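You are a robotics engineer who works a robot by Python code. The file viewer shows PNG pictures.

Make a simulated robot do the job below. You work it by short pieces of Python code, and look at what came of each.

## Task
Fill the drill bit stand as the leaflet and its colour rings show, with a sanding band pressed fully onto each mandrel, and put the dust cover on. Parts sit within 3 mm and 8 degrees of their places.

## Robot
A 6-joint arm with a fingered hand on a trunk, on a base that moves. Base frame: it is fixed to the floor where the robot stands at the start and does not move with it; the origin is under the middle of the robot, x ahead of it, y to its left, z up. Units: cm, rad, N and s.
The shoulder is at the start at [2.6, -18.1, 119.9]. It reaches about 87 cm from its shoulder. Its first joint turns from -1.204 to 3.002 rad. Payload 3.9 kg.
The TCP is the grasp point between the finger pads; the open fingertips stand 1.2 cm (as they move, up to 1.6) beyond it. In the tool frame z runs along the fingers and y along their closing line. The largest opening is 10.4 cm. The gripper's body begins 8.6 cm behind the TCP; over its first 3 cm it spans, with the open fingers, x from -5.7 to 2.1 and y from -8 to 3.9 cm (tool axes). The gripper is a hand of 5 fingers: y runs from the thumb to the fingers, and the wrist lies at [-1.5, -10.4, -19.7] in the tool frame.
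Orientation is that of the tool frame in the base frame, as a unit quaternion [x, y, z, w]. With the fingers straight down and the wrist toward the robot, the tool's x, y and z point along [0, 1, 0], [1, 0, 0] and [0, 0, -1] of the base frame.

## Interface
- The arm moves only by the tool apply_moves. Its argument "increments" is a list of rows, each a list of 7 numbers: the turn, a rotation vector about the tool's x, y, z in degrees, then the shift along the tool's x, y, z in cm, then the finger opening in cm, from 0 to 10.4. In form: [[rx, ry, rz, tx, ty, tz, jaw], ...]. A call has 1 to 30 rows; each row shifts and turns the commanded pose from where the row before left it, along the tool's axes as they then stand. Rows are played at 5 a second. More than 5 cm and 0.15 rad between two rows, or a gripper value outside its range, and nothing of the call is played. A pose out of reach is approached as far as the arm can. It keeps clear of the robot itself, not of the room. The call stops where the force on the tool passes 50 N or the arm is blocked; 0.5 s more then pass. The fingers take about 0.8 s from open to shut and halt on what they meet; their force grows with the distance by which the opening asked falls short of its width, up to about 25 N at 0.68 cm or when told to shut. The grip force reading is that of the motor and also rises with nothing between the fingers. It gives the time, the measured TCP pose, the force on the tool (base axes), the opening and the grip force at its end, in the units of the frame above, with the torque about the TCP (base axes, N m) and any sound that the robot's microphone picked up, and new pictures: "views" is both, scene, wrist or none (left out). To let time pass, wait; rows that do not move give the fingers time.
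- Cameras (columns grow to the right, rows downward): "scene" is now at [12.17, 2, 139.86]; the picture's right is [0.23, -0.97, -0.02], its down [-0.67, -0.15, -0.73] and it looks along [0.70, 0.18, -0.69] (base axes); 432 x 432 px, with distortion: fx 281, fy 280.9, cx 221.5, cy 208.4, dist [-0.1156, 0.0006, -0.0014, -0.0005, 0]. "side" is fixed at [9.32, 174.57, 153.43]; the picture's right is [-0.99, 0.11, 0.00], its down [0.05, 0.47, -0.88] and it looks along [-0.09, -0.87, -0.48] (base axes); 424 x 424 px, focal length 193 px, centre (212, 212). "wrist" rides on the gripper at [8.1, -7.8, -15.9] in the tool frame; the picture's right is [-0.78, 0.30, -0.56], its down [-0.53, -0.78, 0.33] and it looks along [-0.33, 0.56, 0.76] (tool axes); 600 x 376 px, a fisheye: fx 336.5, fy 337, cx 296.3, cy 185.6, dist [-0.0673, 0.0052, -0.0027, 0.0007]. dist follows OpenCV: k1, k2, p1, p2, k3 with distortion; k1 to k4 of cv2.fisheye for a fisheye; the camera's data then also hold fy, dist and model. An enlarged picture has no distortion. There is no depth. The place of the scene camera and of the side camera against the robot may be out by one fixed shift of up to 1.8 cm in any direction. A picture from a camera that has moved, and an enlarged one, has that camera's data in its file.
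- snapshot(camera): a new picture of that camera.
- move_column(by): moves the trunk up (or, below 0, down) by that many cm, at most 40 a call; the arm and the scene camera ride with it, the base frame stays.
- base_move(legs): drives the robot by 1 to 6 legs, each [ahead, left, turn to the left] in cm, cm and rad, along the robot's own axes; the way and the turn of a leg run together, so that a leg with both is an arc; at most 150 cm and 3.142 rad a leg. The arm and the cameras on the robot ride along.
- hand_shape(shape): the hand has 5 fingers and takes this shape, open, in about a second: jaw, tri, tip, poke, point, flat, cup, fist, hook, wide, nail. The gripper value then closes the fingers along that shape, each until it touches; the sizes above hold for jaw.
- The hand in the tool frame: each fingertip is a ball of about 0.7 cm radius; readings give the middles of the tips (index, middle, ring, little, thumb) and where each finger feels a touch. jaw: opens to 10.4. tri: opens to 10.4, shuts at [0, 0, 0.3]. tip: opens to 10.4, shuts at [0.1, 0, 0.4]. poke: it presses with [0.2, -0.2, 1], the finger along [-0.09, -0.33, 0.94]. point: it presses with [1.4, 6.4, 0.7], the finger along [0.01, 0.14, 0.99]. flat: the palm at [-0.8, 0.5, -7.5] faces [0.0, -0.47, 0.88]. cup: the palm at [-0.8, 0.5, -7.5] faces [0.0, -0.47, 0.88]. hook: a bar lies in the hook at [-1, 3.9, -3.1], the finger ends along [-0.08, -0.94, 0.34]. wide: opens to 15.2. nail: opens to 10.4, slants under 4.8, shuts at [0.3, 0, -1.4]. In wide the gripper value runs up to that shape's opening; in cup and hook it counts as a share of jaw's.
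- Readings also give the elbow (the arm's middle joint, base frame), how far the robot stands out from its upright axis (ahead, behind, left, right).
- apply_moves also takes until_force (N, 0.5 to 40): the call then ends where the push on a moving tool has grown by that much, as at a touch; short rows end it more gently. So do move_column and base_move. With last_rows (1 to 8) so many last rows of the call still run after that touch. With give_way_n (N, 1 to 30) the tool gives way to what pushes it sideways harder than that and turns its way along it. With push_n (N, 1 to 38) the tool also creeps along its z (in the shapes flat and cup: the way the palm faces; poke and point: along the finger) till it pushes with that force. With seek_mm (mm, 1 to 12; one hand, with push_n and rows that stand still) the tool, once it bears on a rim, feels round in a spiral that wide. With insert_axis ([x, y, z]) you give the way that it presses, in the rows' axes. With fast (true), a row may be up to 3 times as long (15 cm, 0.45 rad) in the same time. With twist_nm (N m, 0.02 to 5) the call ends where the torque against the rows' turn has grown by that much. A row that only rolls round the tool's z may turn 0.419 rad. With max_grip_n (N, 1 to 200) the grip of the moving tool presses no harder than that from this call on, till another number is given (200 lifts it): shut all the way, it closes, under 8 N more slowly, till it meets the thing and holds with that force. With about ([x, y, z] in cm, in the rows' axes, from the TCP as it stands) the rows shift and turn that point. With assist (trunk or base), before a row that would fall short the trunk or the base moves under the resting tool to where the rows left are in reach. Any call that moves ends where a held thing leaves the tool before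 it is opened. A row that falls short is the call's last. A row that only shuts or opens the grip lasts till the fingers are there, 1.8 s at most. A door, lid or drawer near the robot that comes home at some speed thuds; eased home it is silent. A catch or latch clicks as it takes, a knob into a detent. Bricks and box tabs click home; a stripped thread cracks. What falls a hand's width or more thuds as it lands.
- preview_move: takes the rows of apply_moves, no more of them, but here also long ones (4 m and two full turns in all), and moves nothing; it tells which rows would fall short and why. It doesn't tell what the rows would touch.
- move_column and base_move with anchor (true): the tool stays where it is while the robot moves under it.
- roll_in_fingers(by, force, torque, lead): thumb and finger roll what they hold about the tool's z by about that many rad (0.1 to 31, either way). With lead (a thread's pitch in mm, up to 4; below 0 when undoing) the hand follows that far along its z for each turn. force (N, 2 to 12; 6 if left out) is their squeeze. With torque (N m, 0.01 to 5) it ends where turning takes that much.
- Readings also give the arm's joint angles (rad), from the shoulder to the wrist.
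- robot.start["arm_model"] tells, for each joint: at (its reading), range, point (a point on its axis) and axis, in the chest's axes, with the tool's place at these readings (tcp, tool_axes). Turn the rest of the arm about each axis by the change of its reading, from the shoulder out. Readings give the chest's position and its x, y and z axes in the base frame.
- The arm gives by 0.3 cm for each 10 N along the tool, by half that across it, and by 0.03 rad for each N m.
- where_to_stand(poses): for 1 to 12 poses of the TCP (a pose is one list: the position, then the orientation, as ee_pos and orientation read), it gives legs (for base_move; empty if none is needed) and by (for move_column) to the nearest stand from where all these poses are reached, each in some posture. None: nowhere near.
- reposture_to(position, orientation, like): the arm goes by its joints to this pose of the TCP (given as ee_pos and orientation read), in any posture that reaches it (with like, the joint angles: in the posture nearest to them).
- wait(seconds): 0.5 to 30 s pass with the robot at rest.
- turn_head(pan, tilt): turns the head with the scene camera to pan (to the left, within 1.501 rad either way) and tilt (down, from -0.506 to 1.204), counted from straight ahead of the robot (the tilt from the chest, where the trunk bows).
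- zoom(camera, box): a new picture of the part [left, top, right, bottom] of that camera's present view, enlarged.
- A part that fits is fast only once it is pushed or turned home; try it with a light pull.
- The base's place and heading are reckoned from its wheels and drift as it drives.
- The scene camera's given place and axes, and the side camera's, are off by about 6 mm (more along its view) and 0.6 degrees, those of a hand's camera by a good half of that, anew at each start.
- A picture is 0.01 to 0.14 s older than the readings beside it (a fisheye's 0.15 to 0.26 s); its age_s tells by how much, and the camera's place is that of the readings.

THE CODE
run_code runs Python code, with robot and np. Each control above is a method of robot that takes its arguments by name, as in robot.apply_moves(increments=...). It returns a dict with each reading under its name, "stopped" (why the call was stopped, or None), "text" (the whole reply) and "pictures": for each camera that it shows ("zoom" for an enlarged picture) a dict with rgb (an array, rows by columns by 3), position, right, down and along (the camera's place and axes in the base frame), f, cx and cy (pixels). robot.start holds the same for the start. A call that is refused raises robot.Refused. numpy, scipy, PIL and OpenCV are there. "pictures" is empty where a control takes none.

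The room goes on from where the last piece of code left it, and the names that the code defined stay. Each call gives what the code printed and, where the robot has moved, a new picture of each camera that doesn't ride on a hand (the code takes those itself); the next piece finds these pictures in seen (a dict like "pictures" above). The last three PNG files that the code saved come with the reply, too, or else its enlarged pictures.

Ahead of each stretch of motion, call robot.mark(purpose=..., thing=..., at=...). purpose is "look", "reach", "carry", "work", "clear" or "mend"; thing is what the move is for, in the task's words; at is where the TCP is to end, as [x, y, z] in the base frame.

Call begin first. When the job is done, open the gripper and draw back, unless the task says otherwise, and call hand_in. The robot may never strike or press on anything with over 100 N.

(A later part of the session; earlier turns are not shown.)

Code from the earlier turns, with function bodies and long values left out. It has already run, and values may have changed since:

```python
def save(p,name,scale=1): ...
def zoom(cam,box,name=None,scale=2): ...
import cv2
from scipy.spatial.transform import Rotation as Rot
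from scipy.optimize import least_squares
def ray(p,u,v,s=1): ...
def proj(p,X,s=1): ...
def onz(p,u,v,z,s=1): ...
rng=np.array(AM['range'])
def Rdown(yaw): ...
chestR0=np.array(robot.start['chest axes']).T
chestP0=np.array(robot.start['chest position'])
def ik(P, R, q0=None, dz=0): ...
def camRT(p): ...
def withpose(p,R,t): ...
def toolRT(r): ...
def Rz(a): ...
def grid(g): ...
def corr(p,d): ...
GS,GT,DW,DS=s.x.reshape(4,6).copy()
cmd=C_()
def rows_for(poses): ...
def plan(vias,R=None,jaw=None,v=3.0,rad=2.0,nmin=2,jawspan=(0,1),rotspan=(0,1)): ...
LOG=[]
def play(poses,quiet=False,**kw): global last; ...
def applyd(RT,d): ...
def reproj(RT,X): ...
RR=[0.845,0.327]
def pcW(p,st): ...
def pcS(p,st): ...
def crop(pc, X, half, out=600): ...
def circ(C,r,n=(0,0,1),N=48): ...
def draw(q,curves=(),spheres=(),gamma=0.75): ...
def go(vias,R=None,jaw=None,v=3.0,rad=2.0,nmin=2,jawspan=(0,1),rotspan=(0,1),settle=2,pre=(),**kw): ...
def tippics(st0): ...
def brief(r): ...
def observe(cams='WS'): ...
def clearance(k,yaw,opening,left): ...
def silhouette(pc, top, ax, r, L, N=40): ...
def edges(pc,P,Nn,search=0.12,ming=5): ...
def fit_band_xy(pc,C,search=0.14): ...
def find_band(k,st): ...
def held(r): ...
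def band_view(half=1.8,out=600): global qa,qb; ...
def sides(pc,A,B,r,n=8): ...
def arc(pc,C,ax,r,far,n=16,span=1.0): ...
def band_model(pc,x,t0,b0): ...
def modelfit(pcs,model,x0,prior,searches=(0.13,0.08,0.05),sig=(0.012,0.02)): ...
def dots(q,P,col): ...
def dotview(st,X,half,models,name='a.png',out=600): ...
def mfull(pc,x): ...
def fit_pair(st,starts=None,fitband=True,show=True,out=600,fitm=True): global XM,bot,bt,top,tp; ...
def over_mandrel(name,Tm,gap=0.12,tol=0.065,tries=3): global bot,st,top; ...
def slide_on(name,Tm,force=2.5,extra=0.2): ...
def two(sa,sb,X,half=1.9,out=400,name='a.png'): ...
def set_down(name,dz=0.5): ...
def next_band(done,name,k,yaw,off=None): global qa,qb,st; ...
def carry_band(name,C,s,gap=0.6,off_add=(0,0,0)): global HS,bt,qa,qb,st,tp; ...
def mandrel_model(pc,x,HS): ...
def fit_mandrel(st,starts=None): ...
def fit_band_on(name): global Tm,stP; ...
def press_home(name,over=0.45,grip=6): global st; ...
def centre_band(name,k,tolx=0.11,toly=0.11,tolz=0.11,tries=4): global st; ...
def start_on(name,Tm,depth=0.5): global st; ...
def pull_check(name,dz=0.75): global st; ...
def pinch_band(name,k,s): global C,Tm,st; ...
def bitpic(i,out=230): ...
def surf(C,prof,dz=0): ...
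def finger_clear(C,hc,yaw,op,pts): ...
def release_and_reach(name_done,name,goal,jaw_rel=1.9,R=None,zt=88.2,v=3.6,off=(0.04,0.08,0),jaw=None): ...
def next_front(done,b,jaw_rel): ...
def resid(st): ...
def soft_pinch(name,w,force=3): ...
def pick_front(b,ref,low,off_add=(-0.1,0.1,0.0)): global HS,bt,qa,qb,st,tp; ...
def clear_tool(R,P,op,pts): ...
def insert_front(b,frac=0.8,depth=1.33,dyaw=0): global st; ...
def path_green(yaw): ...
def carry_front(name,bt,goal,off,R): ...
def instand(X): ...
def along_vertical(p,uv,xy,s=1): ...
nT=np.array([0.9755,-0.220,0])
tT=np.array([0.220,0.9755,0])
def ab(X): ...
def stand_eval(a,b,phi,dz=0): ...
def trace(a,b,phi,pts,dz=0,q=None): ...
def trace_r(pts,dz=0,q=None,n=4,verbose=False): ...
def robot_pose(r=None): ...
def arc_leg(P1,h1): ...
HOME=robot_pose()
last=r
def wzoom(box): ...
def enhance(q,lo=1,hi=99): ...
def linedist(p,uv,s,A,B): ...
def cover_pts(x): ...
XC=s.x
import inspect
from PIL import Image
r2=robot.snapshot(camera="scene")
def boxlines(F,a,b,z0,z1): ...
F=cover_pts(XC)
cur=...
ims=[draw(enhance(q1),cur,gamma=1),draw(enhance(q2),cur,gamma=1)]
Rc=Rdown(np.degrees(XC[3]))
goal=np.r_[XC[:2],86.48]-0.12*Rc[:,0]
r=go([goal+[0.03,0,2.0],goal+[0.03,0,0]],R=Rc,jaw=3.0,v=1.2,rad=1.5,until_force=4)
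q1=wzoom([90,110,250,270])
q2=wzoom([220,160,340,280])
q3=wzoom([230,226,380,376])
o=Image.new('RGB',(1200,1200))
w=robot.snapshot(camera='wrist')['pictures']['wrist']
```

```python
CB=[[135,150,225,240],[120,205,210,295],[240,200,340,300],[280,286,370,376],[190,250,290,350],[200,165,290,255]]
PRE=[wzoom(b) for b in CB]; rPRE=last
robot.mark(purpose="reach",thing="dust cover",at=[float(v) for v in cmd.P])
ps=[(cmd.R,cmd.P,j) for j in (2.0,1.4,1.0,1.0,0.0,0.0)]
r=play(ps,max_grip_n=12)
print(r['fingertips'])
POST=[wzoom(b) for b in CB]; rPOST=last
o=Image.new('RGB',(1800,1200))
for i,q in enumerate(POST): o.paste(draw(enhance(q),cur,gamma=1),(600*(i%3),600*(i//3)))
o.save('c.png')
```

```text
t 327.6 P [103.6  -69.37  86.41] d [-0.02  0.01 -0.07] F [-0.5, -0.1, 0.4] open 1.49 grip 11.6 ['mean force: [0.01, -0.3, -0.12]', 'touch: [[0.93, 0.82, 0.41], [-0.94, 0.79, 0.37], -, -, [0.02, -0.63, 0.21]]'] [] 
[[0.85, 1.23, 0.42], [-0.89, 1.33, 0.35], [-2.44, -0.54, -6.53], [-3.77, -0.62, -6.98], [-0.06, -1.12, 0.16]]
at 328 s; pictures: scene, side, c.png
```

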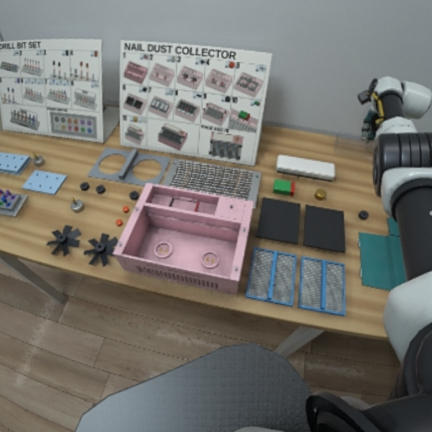

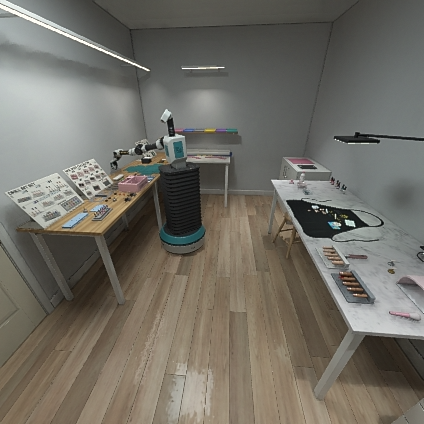

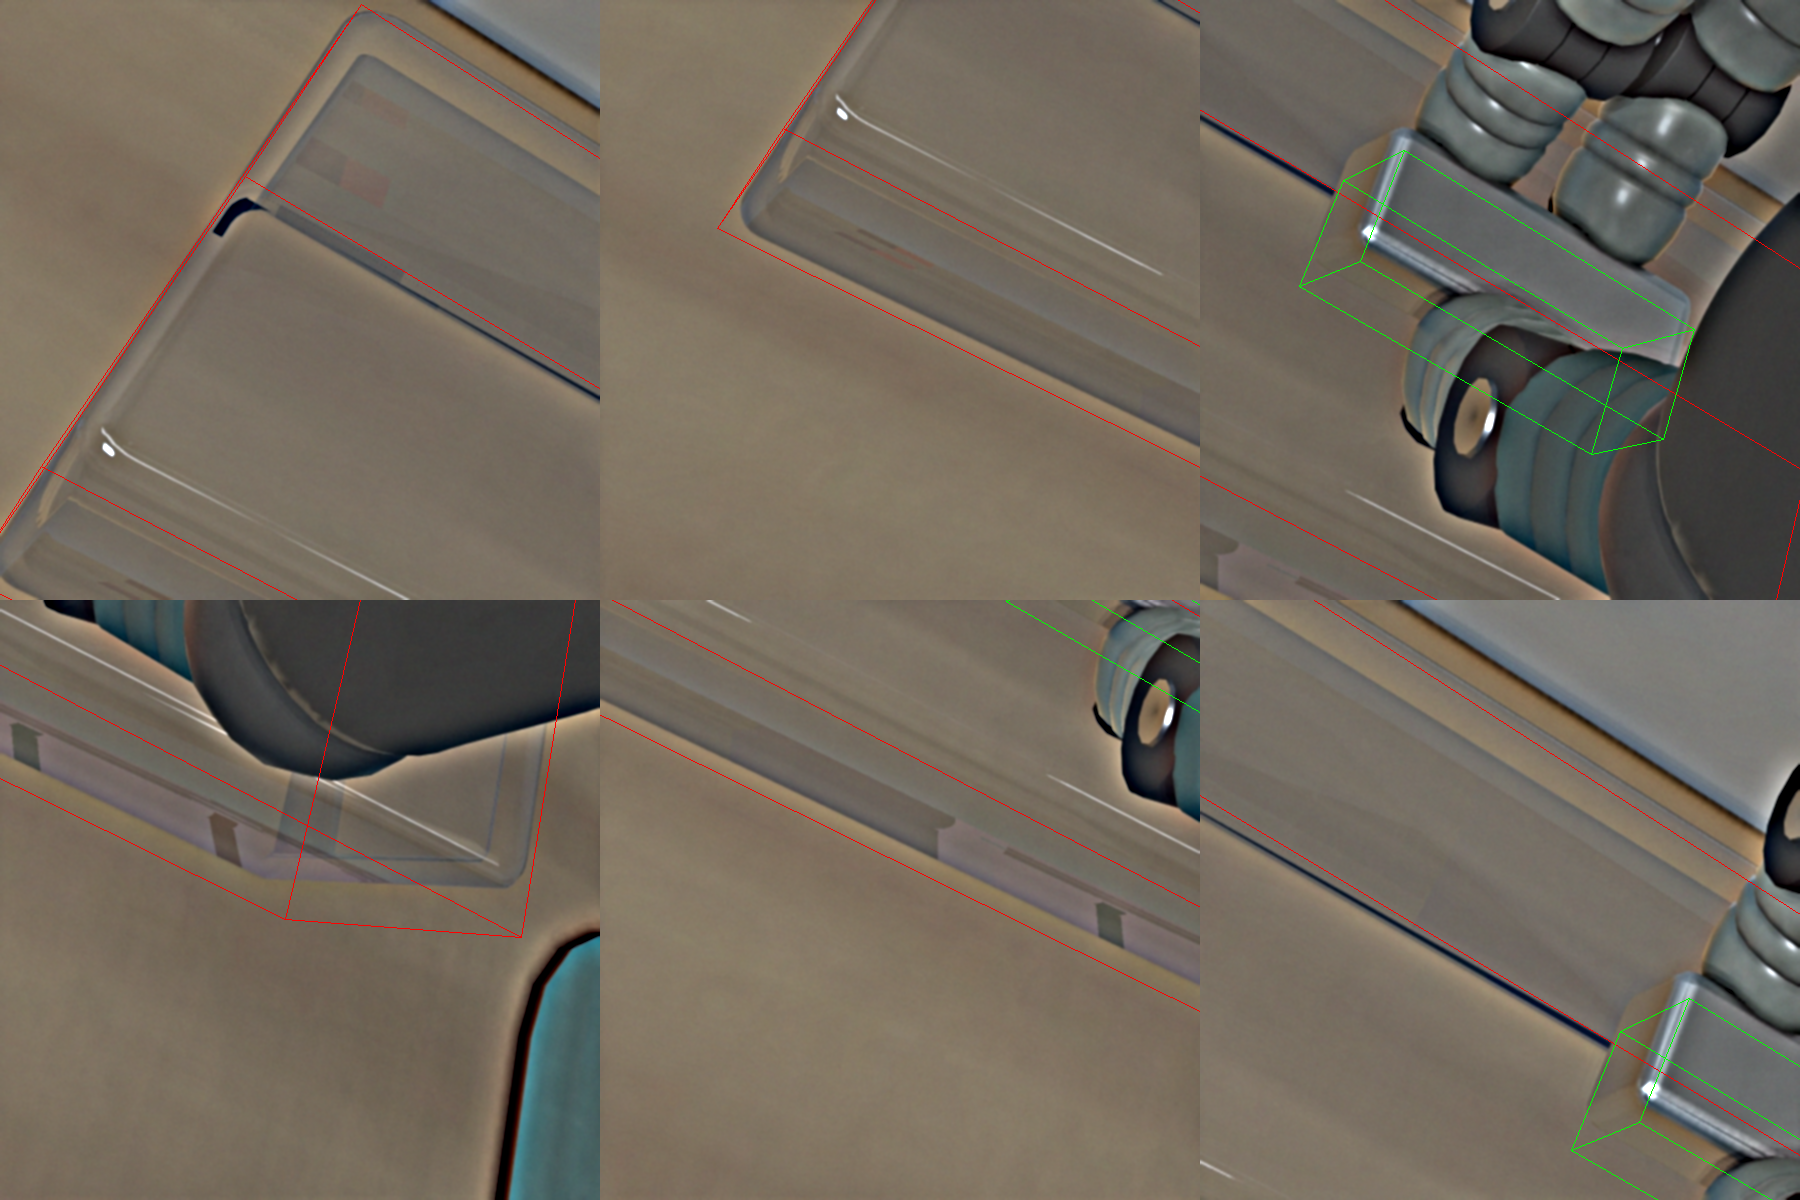

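```python
P0,h0=robot_pose(); print(P0,h0,ab(P0),ab(cmd.P),nT,tT)
def rf(x,y,z,yaw): return P0+Rz(h0)@np.array([x,y,z]), Rdown(np.degrees(h0)+yaw)
print('now in robot frame',Rz(-h0)@(cmd.P-P0),np.degrees(XC[3]-h0))
Pa,Ra=rf(50,-52,97.5,-15); Pb,Rb=rf(50,-26,99,8)
up=cmd.P+np.array([-0.5,0.3,6.0])
ps=plan([cmd.P+[0,0,2.5],up+[-3,1.5,1.5],Pa,Pb],R=Rb,v=4.5,rad=8.0,rotspan=(0.08,1))
print(len(ps))
for p in ps: print(p[1].round(1),np.round(ab(p[1]),1),round(np.degrees(np.arctan2(p[0][1,1],p[0][0,1])),1))
pv=robot.preview_move(increments=rows_for(ps)[:30]); print(pv['text'])
leg=arc_leg(*HOME); print(leg)
for s in np.linspace(0,1,11):
    th=leg[2]*s; d=np.array([leg[0],leg[1],0])*s*(np.sin(th/2)/(th/2) if abs(th)>1e-6 else 1)
    Pbase=P0+Rz(h0+th/2)@d; hh=h0+th
    T=Pbase+Rz(hh)@np.array([50,-26,99])
    print(round(s,1),'base',np.round(ab(Pbase),1),'hand',np.round(ab(T),1),round(hh,2))
```

```text
[ 24.64 -28.74   0.  ] 0.469 [ 30.4 -22.6] [116.3 -44.9] [ 0.976 -0.22   0.   ] [0.22  0.976 0.   ]
now in robot frame [ 52.083 -71.949  86.48 ] -37.46913311901776
18
[103.6 -69.4  86.9] [116.3 -44.9] -10.6
[103.5 -69.3  88. ] [116.2 -44.8] -10.6
[102.9 -69.   89.8] [115.5 -44.7] -10.6
[101.6 -68.3  91.9] [114.1 -44.3] -8.8
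[ 99.9 -66.3  93.6] [112.  -42.7] -5.7
[ 98.1 -63.4  94.8] [109.7 -40.2] -2.2
[ 96.3 -59.9  95.8] [107.2 -37.2] 1.7
[ 94.5 -56.1  96.6] [104.5 -33.9] 5.9
[ 92.5 -52.1  97.3] [101.7 -30.5] 10.2
[ 90.5 -48.2  97.7] [ 98.9 -27.1] 14.5
[ 88.6 -44.3  98. ] [ 96.2 -23.8] 18.6
[ 86.8 -40.7  98.3] [ 93.6 -20.6] 22.5
[ 85.1 -37.5  98.5] [ 91.3 -17.8] 26.0
[ 83.7 -34.7  98.7] [ 89.3 -15.4] 29.1
[ 82.5 -32.4  98.8] [ 87.6 -13.4] 31.6
[ 81.7 -30.7  98.9] [ 86.4 -12. ] 33.4
[ 81.2 -29.7  99. ] [ 85.7 -11.1] 34.5
[ 81.  -29.3  99. ] [ 85.5 -10.8] 34.9
every row is in reach
fingertips at the last pose, as now bent (base frame): [[81.4, -28.0, 98.6], [82.5, -29.4, 98.7], [81.9, -31.8, 105.5], [82.6, -32.8, 106.0], [80.0, -30.1, 98.8]]
[26.211410782416003, 97.76730488268628, -0.739]
0.0 base [ 30.4 -22.6] hand [ 85.5 -10.8] 0.47
0.1 base [ 26.5 -13.3] hand [82.3 -5.5] 0.4
0.2 base [23.3 -3.7] hand [79.6 -0.1] 0.32
0.3 base [20.9  6.2] hand [77.2  5.6] 0.25
0.4 base [19.2 16.1] hand [75.3 11.4] 0.17
0.5 base [18.2 26.2] hand [73.8 17.3] 0.1
0.6 base [18.  36.3] hand [72.8 23.4] 0.03
0.7 base [18.5 46.4] hand [72.2 29.5] -0.05
0.8 base [19.8 56.5] hand [72.1 35.6] -0.12
0.9 base [21.8 66.4] hand [72.4 41.7] -0.2
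1.0 base [24.5 76.1] hand [73.2 47.8] -0.27
at 328 s; pictures: scene, side
```

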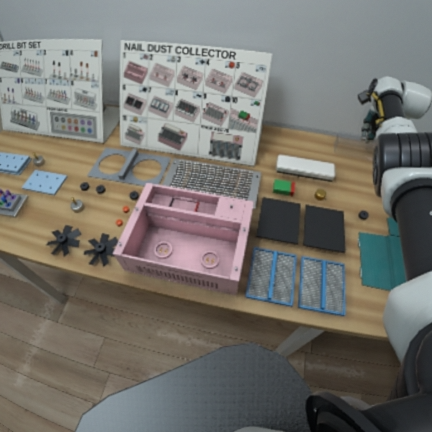

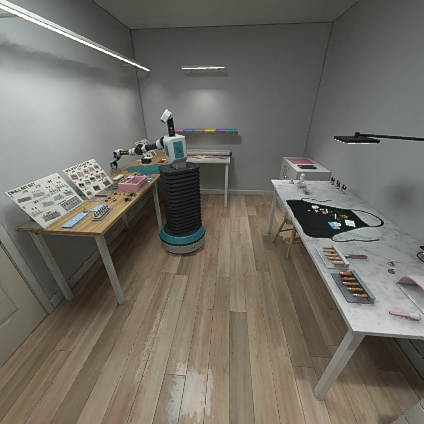

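```python
for e in [(50,-26,99,8),(50,-26,101,8),(52,-26,101,8),(54,-26,101.5,8),(52,-24,101,8),(47,-21.3,96,8.5),(47,-21.3,93,8.5),(47,-21.3,87.4,8.5)]:
    q,er,el=ik(np.array(e[:3],float),Rdown(e[3]),q0=np.array([0.3,0.4,0,1.8,0.2,-1.7,0.1]))
    print(e,q.round(2),round(er,2),el.round(0))
print(rng)
print(chestP0,chestR0)
Pa,Ra=rf(51,-52,99,-15); Pb,Rb=rf(52,-26,101,8)
ps=plan([cmd.P+[0,0,2.5],up+[-3,1.5,2.0],Pa,Pb],R=Rb,v=4.5,rad=8.0,rotspan=(0.08,1))
pv=robot.preview_move(increments=rows_for(ps)[:30]); print(pv['text'])
```

```text
(50, -26, 99, 8) [ 0.59  0.23  0.    2.11  0.35 -1.97  0.06] 0.0 [ 21. -26.  94.]
(50, -26, 101, 8) [ 0.63  0.25  0.    2.12  0.38 -2.01  0.08] 0.28 [ 22. -26.  95.]
(52, -26, 101, 8) [ 0.68  0.21  0.    2.03  0.32 -1.99  0.03] 0.0 [ 24. -25.  95.]
(54, -26, 101.5, 8) [ 0.74  0.19  0.    1.95  0.29 -1.97 -0.  ] 0.0 [ 25. -24.  97.]
(52, -24, 101, 8) [ 0.69  0.12  0.    2.03  0.23 -2.01 -0.01] 0.12 [ 24. -22.  95.]
(47, -21.3, 96, 8.5) [ 0.48 -0.    0.    2.21  0.09 -1.99 -0.08] 0.0 [ 19. -18.  91.]
(47, -21.3, 93, 8.5) [ 0.41 -0.    0.    2.19  0.09 -1.89 -0.09] 0.0 [ 17. -18.  90.]
(47, -21.3, 87.4, 8.5) [ 0.28 -0.    0.    2.13  0.09 -1.71 -0.11] 0.0 [ 13. -18.  88.]
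[[-1.152  2.967]
 [-0.401  2.566]
 [ 0.     0.   ]
 [ 0.035  2.513]
 [-2.862  2.862]
 [-2.007  2.007]
 [-3.002  3.002]]
[ -1.19  -0.44 120.17] [[ 0.998  0.     0.064]
 [ 0.     1.    -0.003]
 [-0.064  0.003  0.998]]
every row is in reach
fingertips at the last pose, as now bent (base frame): [[83.2, -27.1, 100.6], [84.3, -28.5, 100.7], [83.7, -30.9, 107.5], [84.4, -31.9, 108.0], [81.8, -29.2, 100.8]]
at 328 s; pictures: scene, side
```

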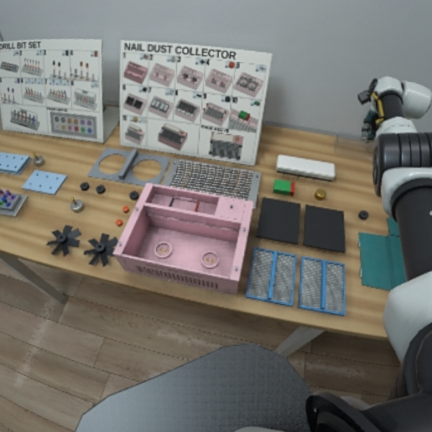

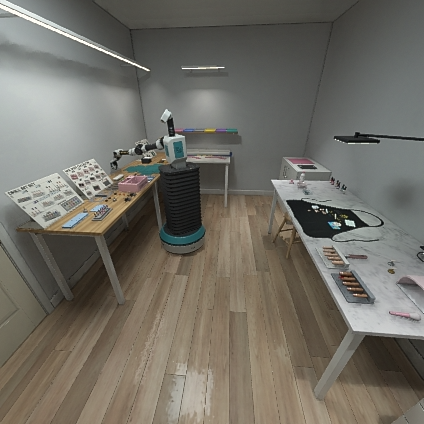

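```python
for l in LOG[-7:]:
    r_=l[2]; Pq,hq=robot_pose(r_)
    print(r_['clock'],(Rz(-hq)@(l[1]-Pq)).round(1),'elbow',(Rz(-hq)@(np.array(r_['elbow'])-Pq)).round(1),r_['robot x, y, heading'],r_['joint angles'])
pb=zoom('scene',[105,165,265,325]); pbc=corr(pb,DS)
Image.fromarray(pb['rgb']).resize((1200,1200),Image.LANCZOS).save('b.png'); print(pb['rgb'].shape)
```

```text
296.3 [ 46.7 -27.9  86.6] elbow [ 14.6 -35.5  94.8] [40.64, 68.89, -0.27] [0.4, 0.548, 0.0, 1.869, 1.136, -1.747, -0.801]
297.8 [ 46.8 -28.1  85.1] elbow [ 14.4 -34.9  94.2] [40.64, 68.89, -0.27] [0.386, 0.529, 0.0, 1.843, 1.11, -1.73, -0.834]
299.2 [ 46.8 -28.1  85.1] elbow [ 14.3 -34.7  94.1] [40.64, 68.89, -0.27] [0.384, 0.531, 0.0, 1.843, 1.11, -1.728, -0.834]
303.9 [ 49.9 -49.9  99. ] elbow [ 11.1 -46.7 105.6] [40.64, 68.89, -0.27] [0.403, 1.044, 0.0, 1.812, 0.887, -1.424, 0.367]
322.8 [ 52.3 -71.   90.4] elbow [ 22.2 -42.2 108.2] [24.64, -28.74, 0.469] [0.951, 0.81, 0.0, 0.689, 0.438, -1.082, 0.063]
325.3 [ 52.1 -71.9  86.4] elbow [ 24.8 -41.3 111.9] [24.64, -28.74, 0.469] [1.148, 0.77, 0.0, 0.291, 0.394, -0.859, -0.11]
327.6 [ 52.1 -71.9  86.4] elbow [ 24.8 -41.3 111.9] [24.64, -28.74, 0.469] [1.148, 0.77, 0.0, 0.291, 0.396, -0.859, -0.11]
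(432, 432, 3)
at 328 s; pictures: b.png
```

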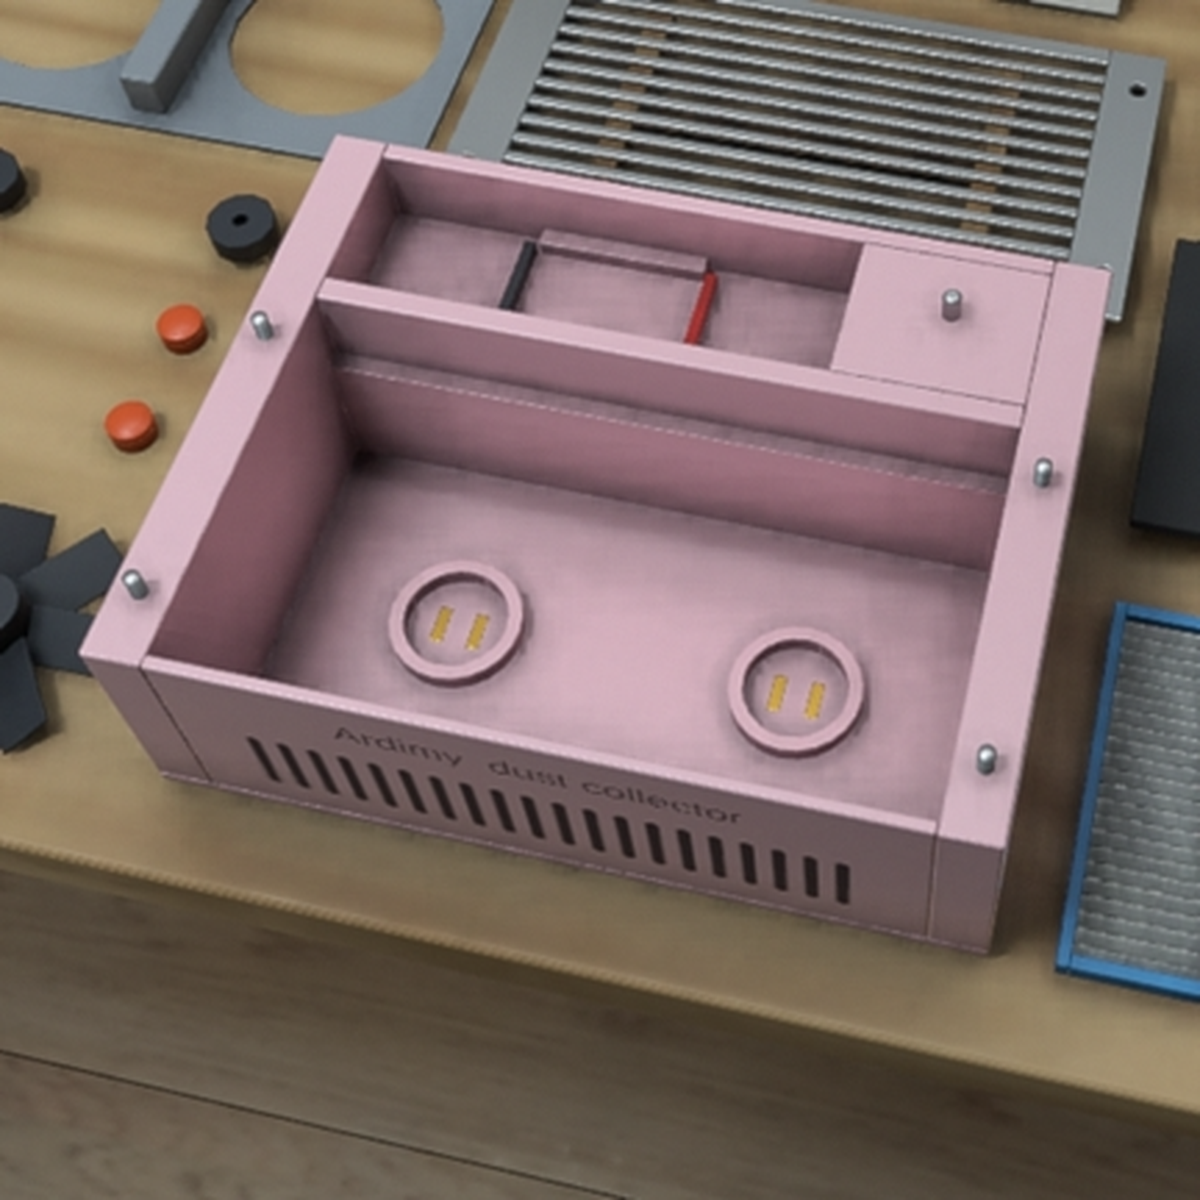

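```python
s=1200/432
BL=onz(pbc,162,778,80.45,s) ; BR=onz(pbc,988,952,80.45,s)
print(BL,BR,ab(BL),ab(BR))
for B_,uv in ((BL,(80,652)),(BR,(1004,848))):
    o,d=ray(pbc,*uv,s); t=((B_-o)[:2]@d[:2])/(d[:2]@d[:2]); print(o+t*d)
for pose in [(52,-26,101,8),(52,-32,101,8),(52,-36,101.5,8)]:
    q,er,el=ik(np.array(pose[:3],float),Rdown(pose[3]),q0=np.array([0.3,0.4,0,1.8,0.2,-1.7,0.1])); print(pose,q.round(2),el.round(1))
    for s_ in np.linspace(0,0.6,7):
        th=leg[2]*s_; d=np.array([leg[0],leg[1],0])*s_*(np.sin(th/2)/(th/2) if abs(th)>1e-6 else 1)
        Pbase=P0+Rz(h0+th/2)@d; hh=h0+th
        print('  ',round(s_,1),'elbow',ab(Pbase+Rz(hh)@el),'hand',ab(Pbase+Rz(hh)@np.array(pose[:3])))
```

```text
[61.48  -4.761 80.45 ] [ 57.309 -29.988  80.45 ] [61.   8.9] [ 62.5 -16.6]
[61.533 -4.818 88.777]
[ 57.311 -29.971  88.443]
(52, -26, 101, 8) [ 0.68  0.21  0.    2.03  0.32 -1.99  0.03] [ 23.9 -25.1  95.4]
   0.0 elbow [ 64.8 -26.7] hand [87.  -9.5]
   0.1 elbow [ 60.5 -19.9] hand [83.9 -4.4]
   0.2 elbow [ 56.8 -12.8] hand [81.3  1. ]
   0.3 elbow [53.5 -5.4] hand [79.   6.5]
   0.4 elbow [50.9  2.2] hand [77.2 12.2]
   0.5 elbow [48.8  9.9] hand [75.7 18. ]
   0.6 elbow [47.3 17.8] hand [74.8 23.9]
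(52, -32, 101, 8) [ 0.64  0.48  0.    2.    0.6  -1.87  0.12] [ 21.2 -33.6  97.1]
   0.0 elbow [ 68.1 -35. ] hand [ 90.8 -14.1]
   0.1 elbow [ 63.2 -28.4] hand [87.4 -9.3]
   0.2 elbow [ 58.8 -21.5] hand [84.4 -4.2]
   0.3 elbow [ 55.  -14.2] hand [81.7  1.1]
   0.4 elbow [51.6 -6.7] hand [79.5  6.6]
   0.5 elbow [48.9  1. ] hand [77.6 12.3]
   0.6 elbow [46.7  9. ] hand [76.2 18. ]
(52, -36, 101.5, 8) [ 0.63  0.65  0.    1.95  0.75 -1.78  0.14] [ 19.3 -38.1  99.3]
   0.0 elbow [ 69.5 -39.7] hand [ 93.4 -17.2]
   0.1 elbow [ 64.3 -33.2] hand [ 89.7 -12.5]
   0.2 elbow [ 59.6 -26.3] hand [86.5 -7.6]
   0.3 elbow [ 55.3 -19.1] hand [83.5 -2.4]
   0.4 elbow [ 51.7 -11.6] hand [81.   2.9]
   0.5 elbow [48.6 -3.9] hand [78.9  8.5]
   0.6 elbow [46.   4.1] hand [77.2 14.2]
at 328 s; pictures: none, as the robot has not moved
```

```python
Pa,Ra=rf(50.5,-54,98,-15); Pb,Rb=rf(51,-31,100,8)
vias=[cmd.P+[-0.3,0.15,3.0],up+[-3,1.5,2.0],Pa,Pb]
ps=plan(vias,R=Rb,v=3.8,rad=8.0,rotspan=(0.08,1))
print(len(ps))
pv=robot.preview_move(increments=rows_for(ps)[:30]); print(pv['text'].split('\n')[0])
if 'every row' in pv['text'] and len(ps)<=28:
    robot.mark(purpose="carry",thing="dust cover",at=[float(v) for v in Pb])
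    r=play(ps+[ps[-1]]*2)
    print(r['fingertips'],r['joint angles'],r['elbow'])
    LIFT=[wzoom(b) for b in CB]; rLIFT=last
    Rt0,Pt0=toolRT(rPOST); Rt1,Pt1=toolRT(last)
    cur1=[((np.array(l)-Pt0)@Rt0@Rt1.T+Pt1,c) for l,c in cur]
    o=Image.new('RGB',(1800,1200))
    for i,q in enumerate(LIFT): o.paste(draw(q,cur1),(600*(i%3),600*(i//3)))
    o.save('c.png')
```

```text
20
every row is in reach
t 332.9 P [ 84.09 -33.32 100.06] d [-0.05  0.02  0.06] F [-0.3, 0.0, -0.4] open 1.34 grip 11.9 ['mean force: [0.07, 0.26, -0.69]', 'touch: [[0.78, 0.7, 0.29], [-0.94, 0.84, 0.27], -, -, [-0.01, -0.82, 0.24]]'] [] 
[[0.79, 1.21, 0.36], [-0.89, 1.33, 0.35], [-2.57, -0.33, -6.52], [-3.69, -0.49, -6.94], [-0.06, -1.12, 0.16]] [0.595, 0.468, 0.0, 2.063, 0.579, -1.883, 0.147] [57.76, -48.97, 96.19]
at 333 s; pictures: scene, side, c.png
```

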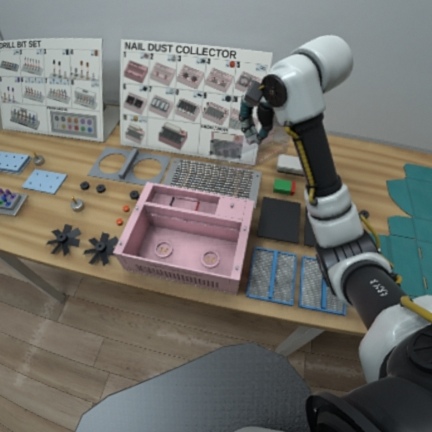

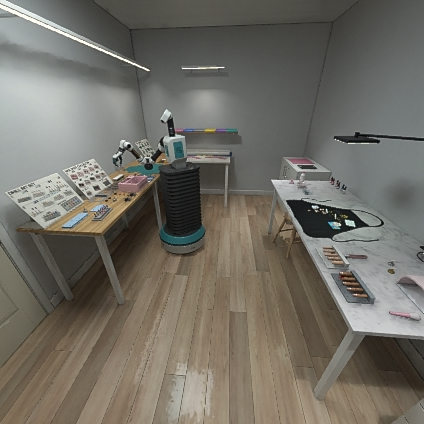

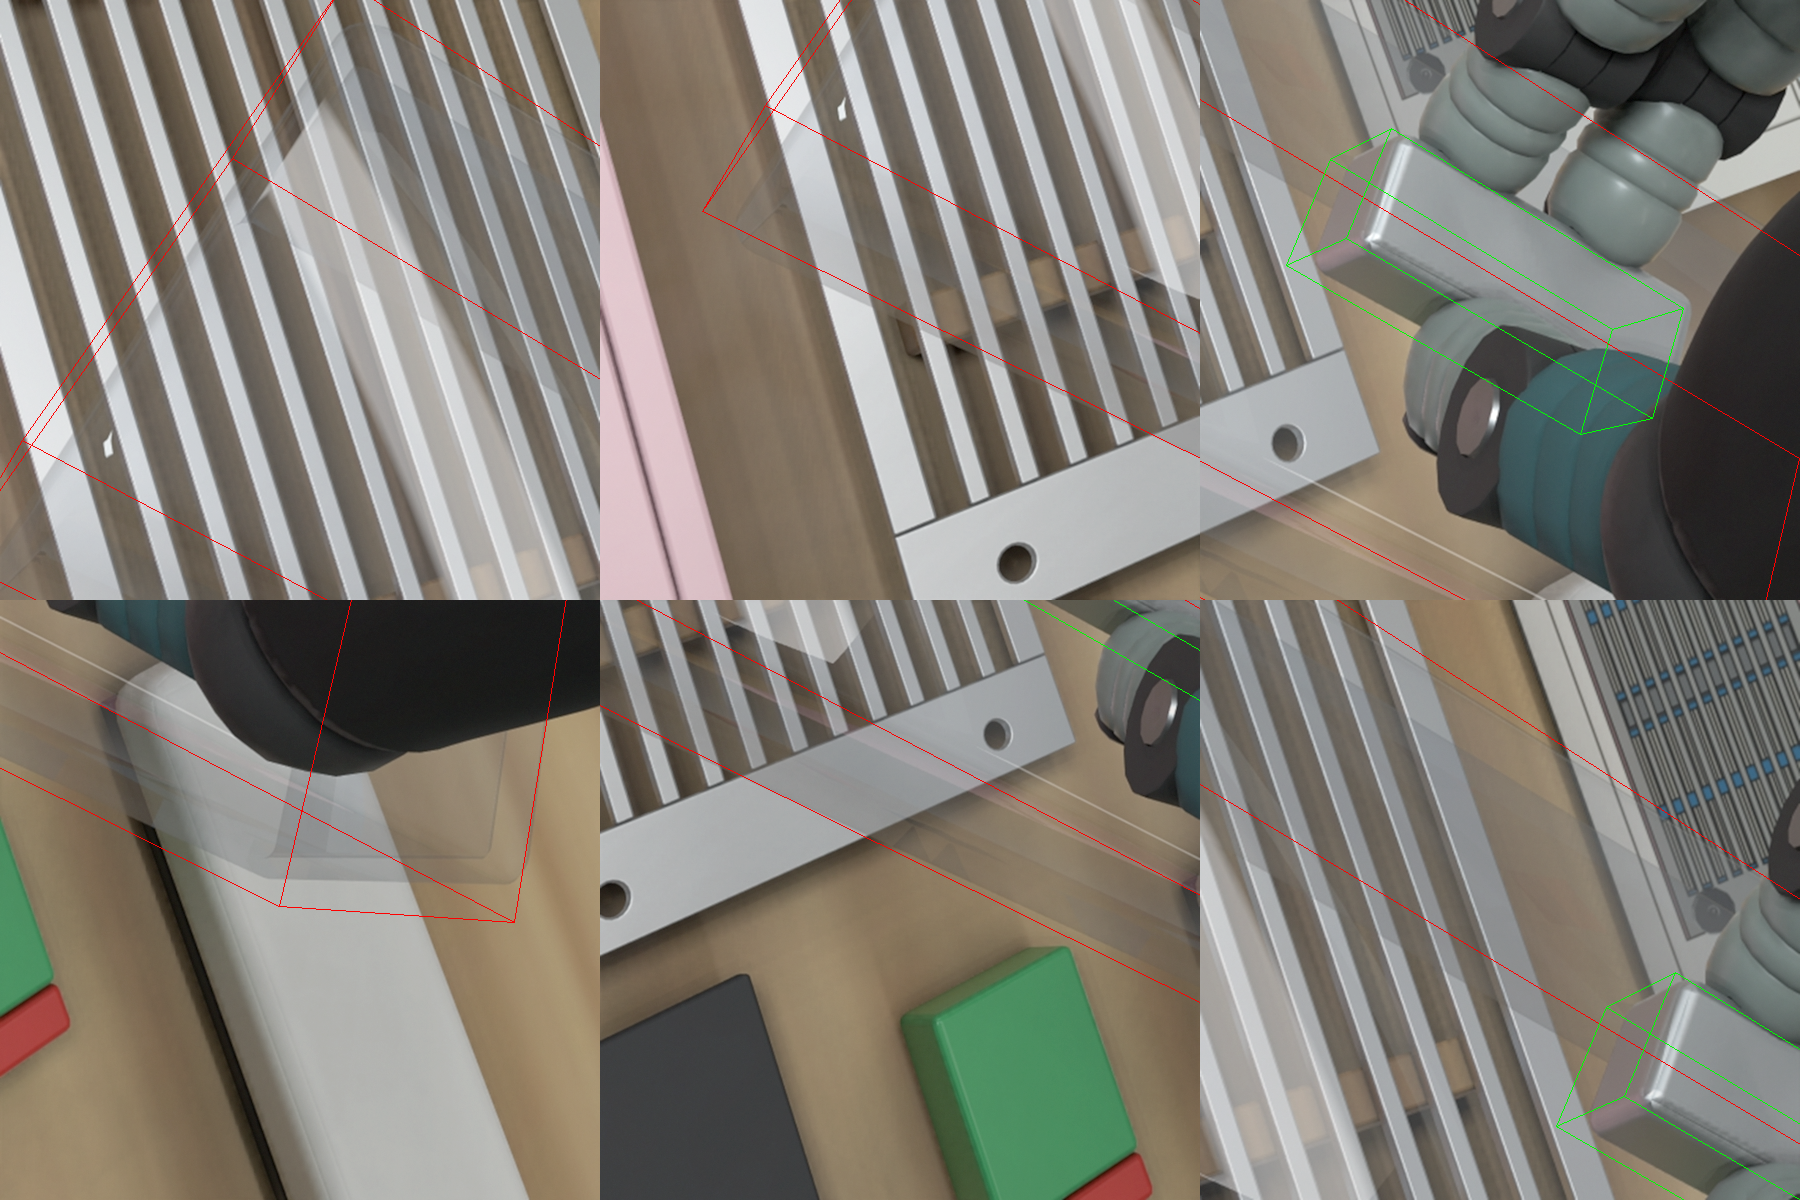

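```python
leg=arc_leg(*HOME)
endP=HOME[0]+Rz(HOME[1])@np.array([51,-31,100.])
robot.mark(purpose="carry",thing="dust cover",at=[float(v) for v in endP])
r=robot.base_move(legs=[leg]); last=r
print(r['text'])
```

```text
clock: 338.3
ee_pos: [81.72, 25.65, 99.91]
orientation: [0.759, 0.651, 0.002, -0.003]
ft_force: [0.0, -1.5, -1.0]
ft_torque: [0.02, -0.02, 0.04]
opening: 1.25
finger_force: 11.9
shape: tri
fingertips: [[0.92, 1.18, 0.46], [-0.89, 1.33, 0.35], [-2.57, -0.33, -6.52], [-3.69, -0.49, -6.94], [-0.06, -1.12, 0.16]]
touch: [[0.93, 0.77, 0.4], [-0.95, 0.87, 0.27], -, -, [0.01, -0.59, 0.15]]
joint angles: [0.593, 0.473, 0.0, 2.061, 0.583, -1.88, 0.147]
elbow: [51.61, 32.54, 96.19]
trunk travel left (down, up): [-30.6, 15.1]
robot x, y, heading: [41.77, 70.32, -0.29]
stands out: [56.4, 31.6, 28.4, 40.5]
chest position: [40.53, 69.96, 120.18]
chest axes: [[0.9565, -0.2851, -0.0622], [0.2859, 0.9583, 0.0038], [0.0585, -0.0214, 0.9981]]
head pan, tilt: [-0.401, 0.881]
cut short: leg 1
at 338 s; pictures: scene, side
```

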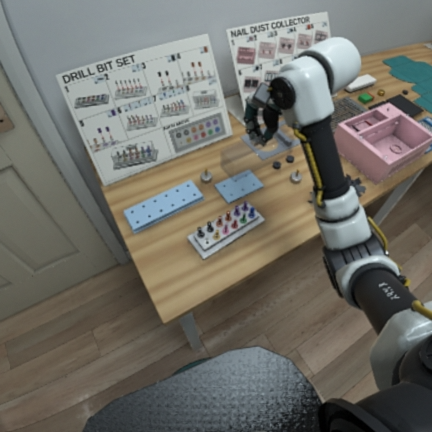

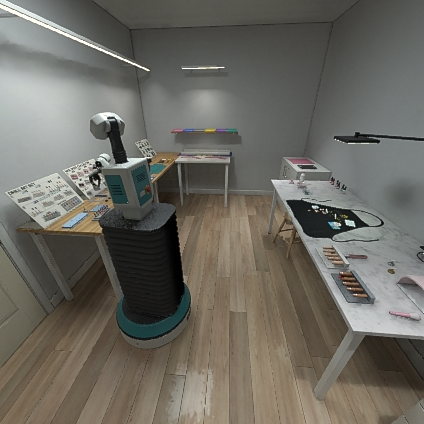

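```python
print(r['stopped'], {k:v for k,v in r.items() if k not in ('text','pictures') and 'cut' in k})
Rm,Pm=toolRT(last); P0n,h0n=robot_pose()
cmd.P=P0n+Rz(h0n)@np.array([51,-31,100.]); cmd.R=Rdown(np.degrees(h0n)+8)
print(cmd.P,Pm,np.degrees(Rot.from_matrix(cmd.R.T@Rm).as_rotvec()))
s=robot.snapshot(camera='scene')['pictures']['scene']; sc=corr(s,DS)
ims=[]
for g in (GS,GT):
    u,v=proj(sc,g[:3])[0]; p=corr(withpose(zoom('scene',[u-50,v-50,u+50,v+50]),*camRT(s)),DS)
    q=crop(p,g[:3],12,out=800)
    ims.append(draw(q,[(circ(C,0.5,np.array([0,0,1.])),(255,0,0)) for C in grid(g)]))
o=Image.new('RGB',(1600,800)); o.paste(ims[0],(0,0)); o.paste(ims[1],(800,0)); o.save('g.png')
w=robot.snapshot(camera='wrist')['pictures']['wrist']; Image.fromarray(w['rgb']).resize((1200,752),Image.LANCZOS).save('w.png')
print(GS,GT,RR)
```

```text
None {'cut short': 'leg 1'}
[ 81.776  26.031 100.   ] [81.72 25.65 99.91] [0.111 0.398 0.144]
[80.15  35.885 82.587 -0.122  2.599  2.499] [96.205 42.818 81.575 -0.173  3.201  3.6  ] [0.845, 0.327]
at 338 s; pictures: g.png, w.png
```

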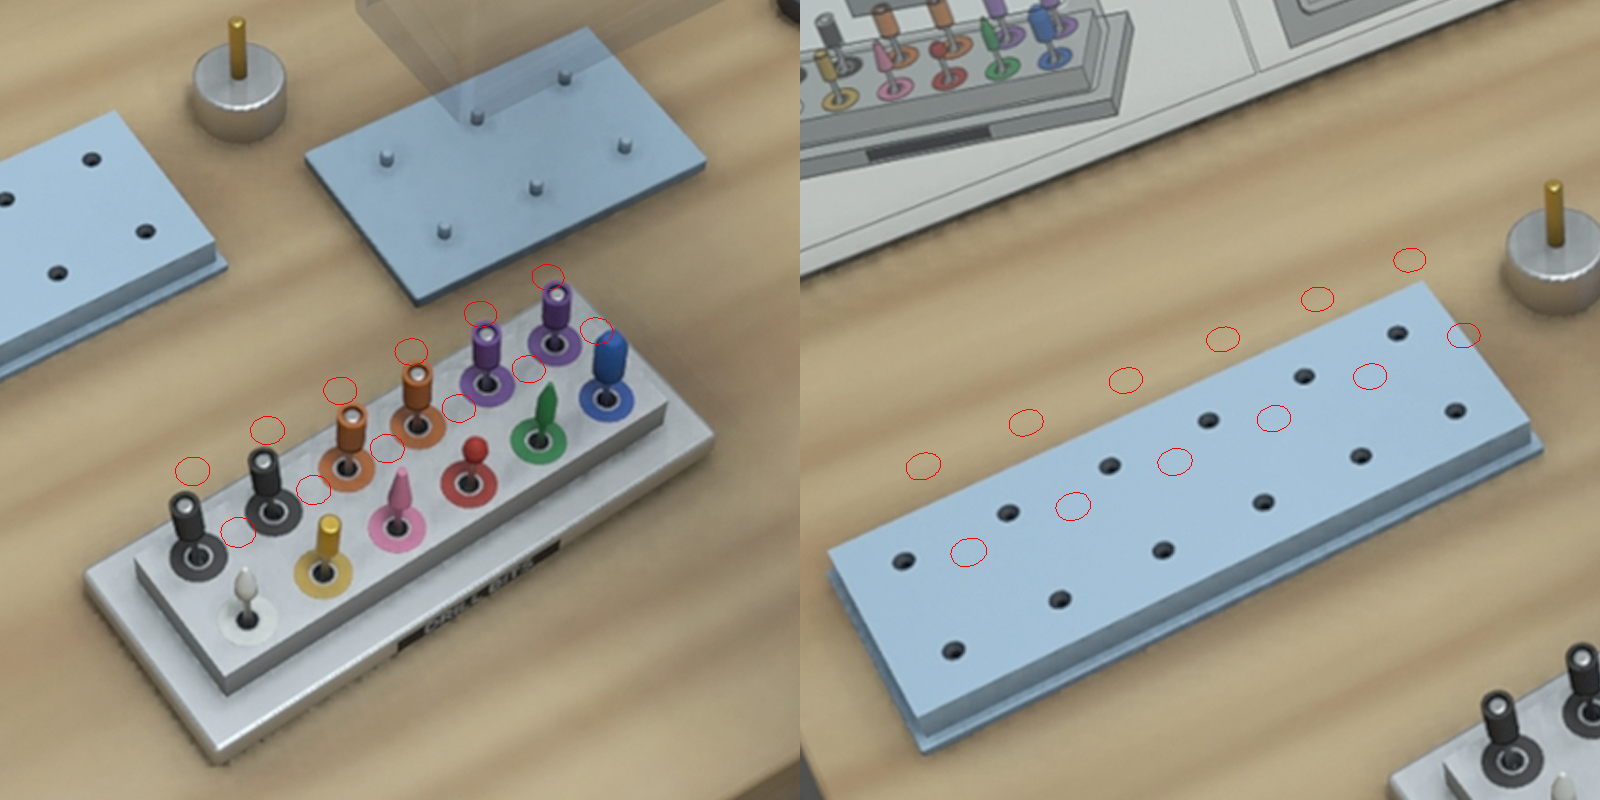

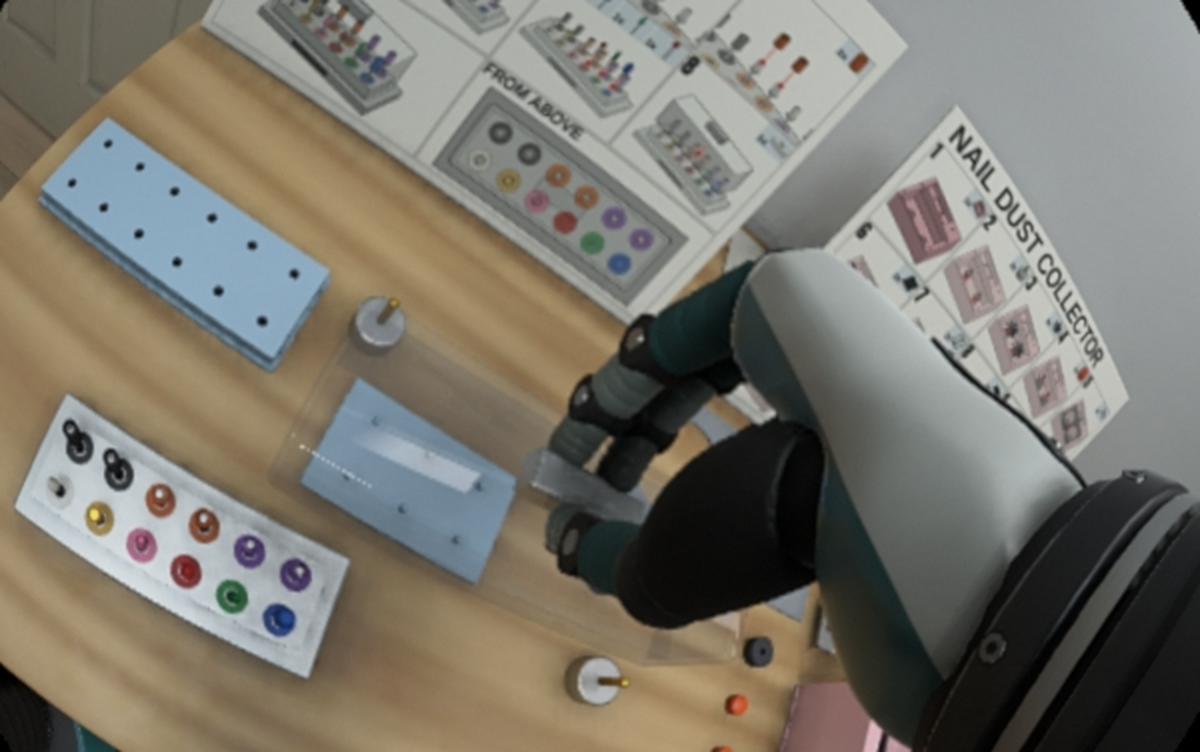

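```python
GS_old,GT_old=GS.copy(),GT.copy()
qs=[]
for g in (GS_old,GT_old):
    u,v=proj(sc,g[:3])[0]; p=corr(withpose(zoom('scene',[u-50,v-50,u+50,v+50]),*camRT(s)),DS); qs.append(crop(p,g[:3],12,out=800))
A_=np.array([grid(GS_old)[i] for i in (0,5,6,11)]+[grid(GT_old)[i] for i in (0,5,6,11)])
B_=np.array([onz(qs[0],*uv,GS_old[2]) for uv in ((198,557),(555,344),(247,619),(606,399))]+[onz(qs[1],*uv,GT_old[2]) for uv in ((103,561),(597,333),(153,650),(655,410))])
c0=GS_old[:3]*[1,1,0]
def mv(x,X): return (X-c0)@Rz(x[2]).T+c0+[x[0],x[1],0]
def setgrids(x):
    global GS,GT
    GS=GS_old.copy(); GT=GT_old.copy()
    GS[:3]=mv(x,GS_old[:3]); GS[3]+=x[2]; GT[:3]=mv(x,GT_old[:3]); GT[3]+=x[2]
so=least_squares(lambda x:(mv(x,A_)-B_)[:,:2].ravel(),[0,0,0]); print(so.x,so.fun.round(2))
setgrids(so.x)
st=observe(); print(len(st['oW']),len(st['oS']),st['rms'],st['e'].round(4))
# best rigid shift given both cameras
def cost(x):
    setgrids(x); Gs,Gt=grid(GS),grid(GT); res=[]
    e=x[3:]
    for cam,d,ee,sig in (('W',DW,e[:6],0.0003),('S',DS,e[6:],0.0002)):
        ob=st['o'+cam]
        if ob:
            X=np.array([(Gs if kk[0]=='s' else Gt)[kk[1]] for kk in ob]); U=np.array(list(ob.values()))
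            res.append(((reproj(applyd(applyd(st[cam],d),ee),X)-U)/sig).ravel())
    res+=[e[:3]/0.002,e[3:6]/0.06,e[6:9]/0.002,e[9:]/0.1]
    return np.concatenate(res)
s2=least_squares(cost,np.r_[so.x,np.zeros(12)],loss='soft_l1',f_scale=2,x_scale='jac'); print(s2.x.round(4),np.sqrt(np.mean(s2.fun**2)))
setgrids(s2.x[:3]); print(GS,GT)
st=observe(); print(len(st['oW']),len(st['oS']),st['rms'],st['e'].round(4)); print(st['P'],Pm,np.degrees(Rot.from_matrix(cmd.R.T@st['R']).as_rotvec()))
print('stand in robot frame',Rz(-h0n)@(GS[:3]-P0n),np.degrees(GS[3]-h0n))
```

```text
[-2.147  1.63   0.029] [ 0.02 -0.01  0.02  0.02 -0.01  0.01  0.01  0.   -0.01 -0.02 -0.   -0.   -0.01 -0.   -0.02  0.01]
19 24 0.5336076764588449 [-0.001 -0.    -0.    -0.158  0.094 -0.005 -0.     0.    -0.    -0.043 -0.016  0.072]
[-2.09   1.538  0.03  -0.001  0.    -0.001 -0.091  0.079  0.048  0.     0.001 -0.001 -0.056 -0.087  0.114] 0.4503188752854
[78.06  37.423 82.587 -0.092  2.599  2.499] [93.899 44.836 81.575 -0.143  3.201  3.6  ]
19 24 0.7026111187326657 [-0.001  0.    -0.001 -0.092  0.077  0.048  0.     0.001 -0.001 -0.039 -0.075  0.142]
[ 81.777  25.598 100.001] [81.72 25.65 99.91] [0.084 0.245 0.193]
stand in robot frame [ 44.182 -21.146  82.587] 11.354250181561941
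at 338 s; pictures: 1777_zoom.png, 1778_zoom.png, 1779_zoom.png
```

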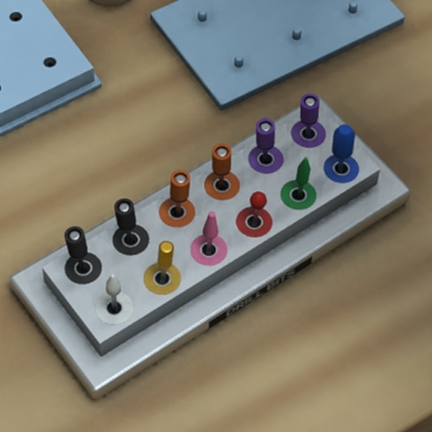

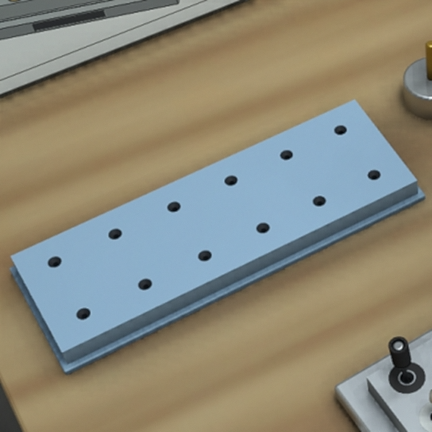

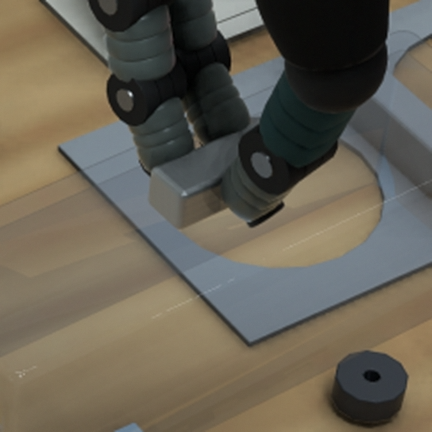

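```python
def wpics(st,boxes): return [pcW(withpose(zoom('wrist',b),*st['W']),st) for b in boxes]
def spic(st,X,h):
    s=robot.snapshot(camera='scene')['pictures']['scene']; u,v=proj(pcS(withpose(s,*st['S']),st),X)[0]
    return pcS(withpose(zoom('scene',[u-h,v-h,u+h,v+h]),*st['S']),st)
stA=st
WA=wpics(st,CB)
Rv,Pv=st['R'],st['P']
SA=[spic(st,Pv+Rv@np.array(o),h) for o,h in (((6,0,3.5),30),((0,0,3),30),((-6,0,3.5),30))]
# cover frame: origin at the middle of the open bottom, u ahead, v left, w up
def cframe(Rv,Pv,x):
    R=Rv@np.array([[0,1,0],[1,0,0],[0,0,-1.]])@Rot.from_rotvec(x[3:6]).as_matrix()
    top=Pv+Rv@np.array(x[:3])
    return R,top
XH=np.array([0.12,0.08,1.15,0,0,0.])   # middle of the cover's top face in the tool frame, and its tilt
DM=np.array([2.72,8.37,4.8,0.3,0.63,1.92,1.28,0.12])
def cover_lines(Rv,Pv,x,dm):
    R,top=cframe(Rv,Pv,x); F=lambda u,v,w: top+R@np.array([u,v,w])
    return [(l,(255,0,0)) for l in boxlines(F,dm[0],dm[1],-dm[2],0)]+[(l,(0,255,0)) for l in boxlines(F,dm[4],dm[5],0,dm[6])]
def sheet(pics,curves,n=3,enh=True,size=600,name='c.png'):
    o=Image.new('RGB',(size*n,size*((len(pics)+n-1)//n)))
    for i,q in enumerate(pics):
        if q['rgb'].shape[0]!=size:
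            k=size/q['rgb'].shape[0]; q=dict(q); q['rgb']=cv2.resize(np.asarray(q['rgb']),(size,size),interpolation=cv2.INTER_CUBIC); q['f']*=k; q['cx']*=k; q['cy']*=k
        o.paste(draw(enhance(q) if enh else q,curves,gamma=1 if enh else 0.8),(size*(i%n),size*(i//n)))
    o.save(name)
sheet(WA+SA,cover_lines(Rv,Pv,XH,DM))
sheet(SA,[],name='d.png')
```

```text
at 338 s; pictures: c.png, d.png
```

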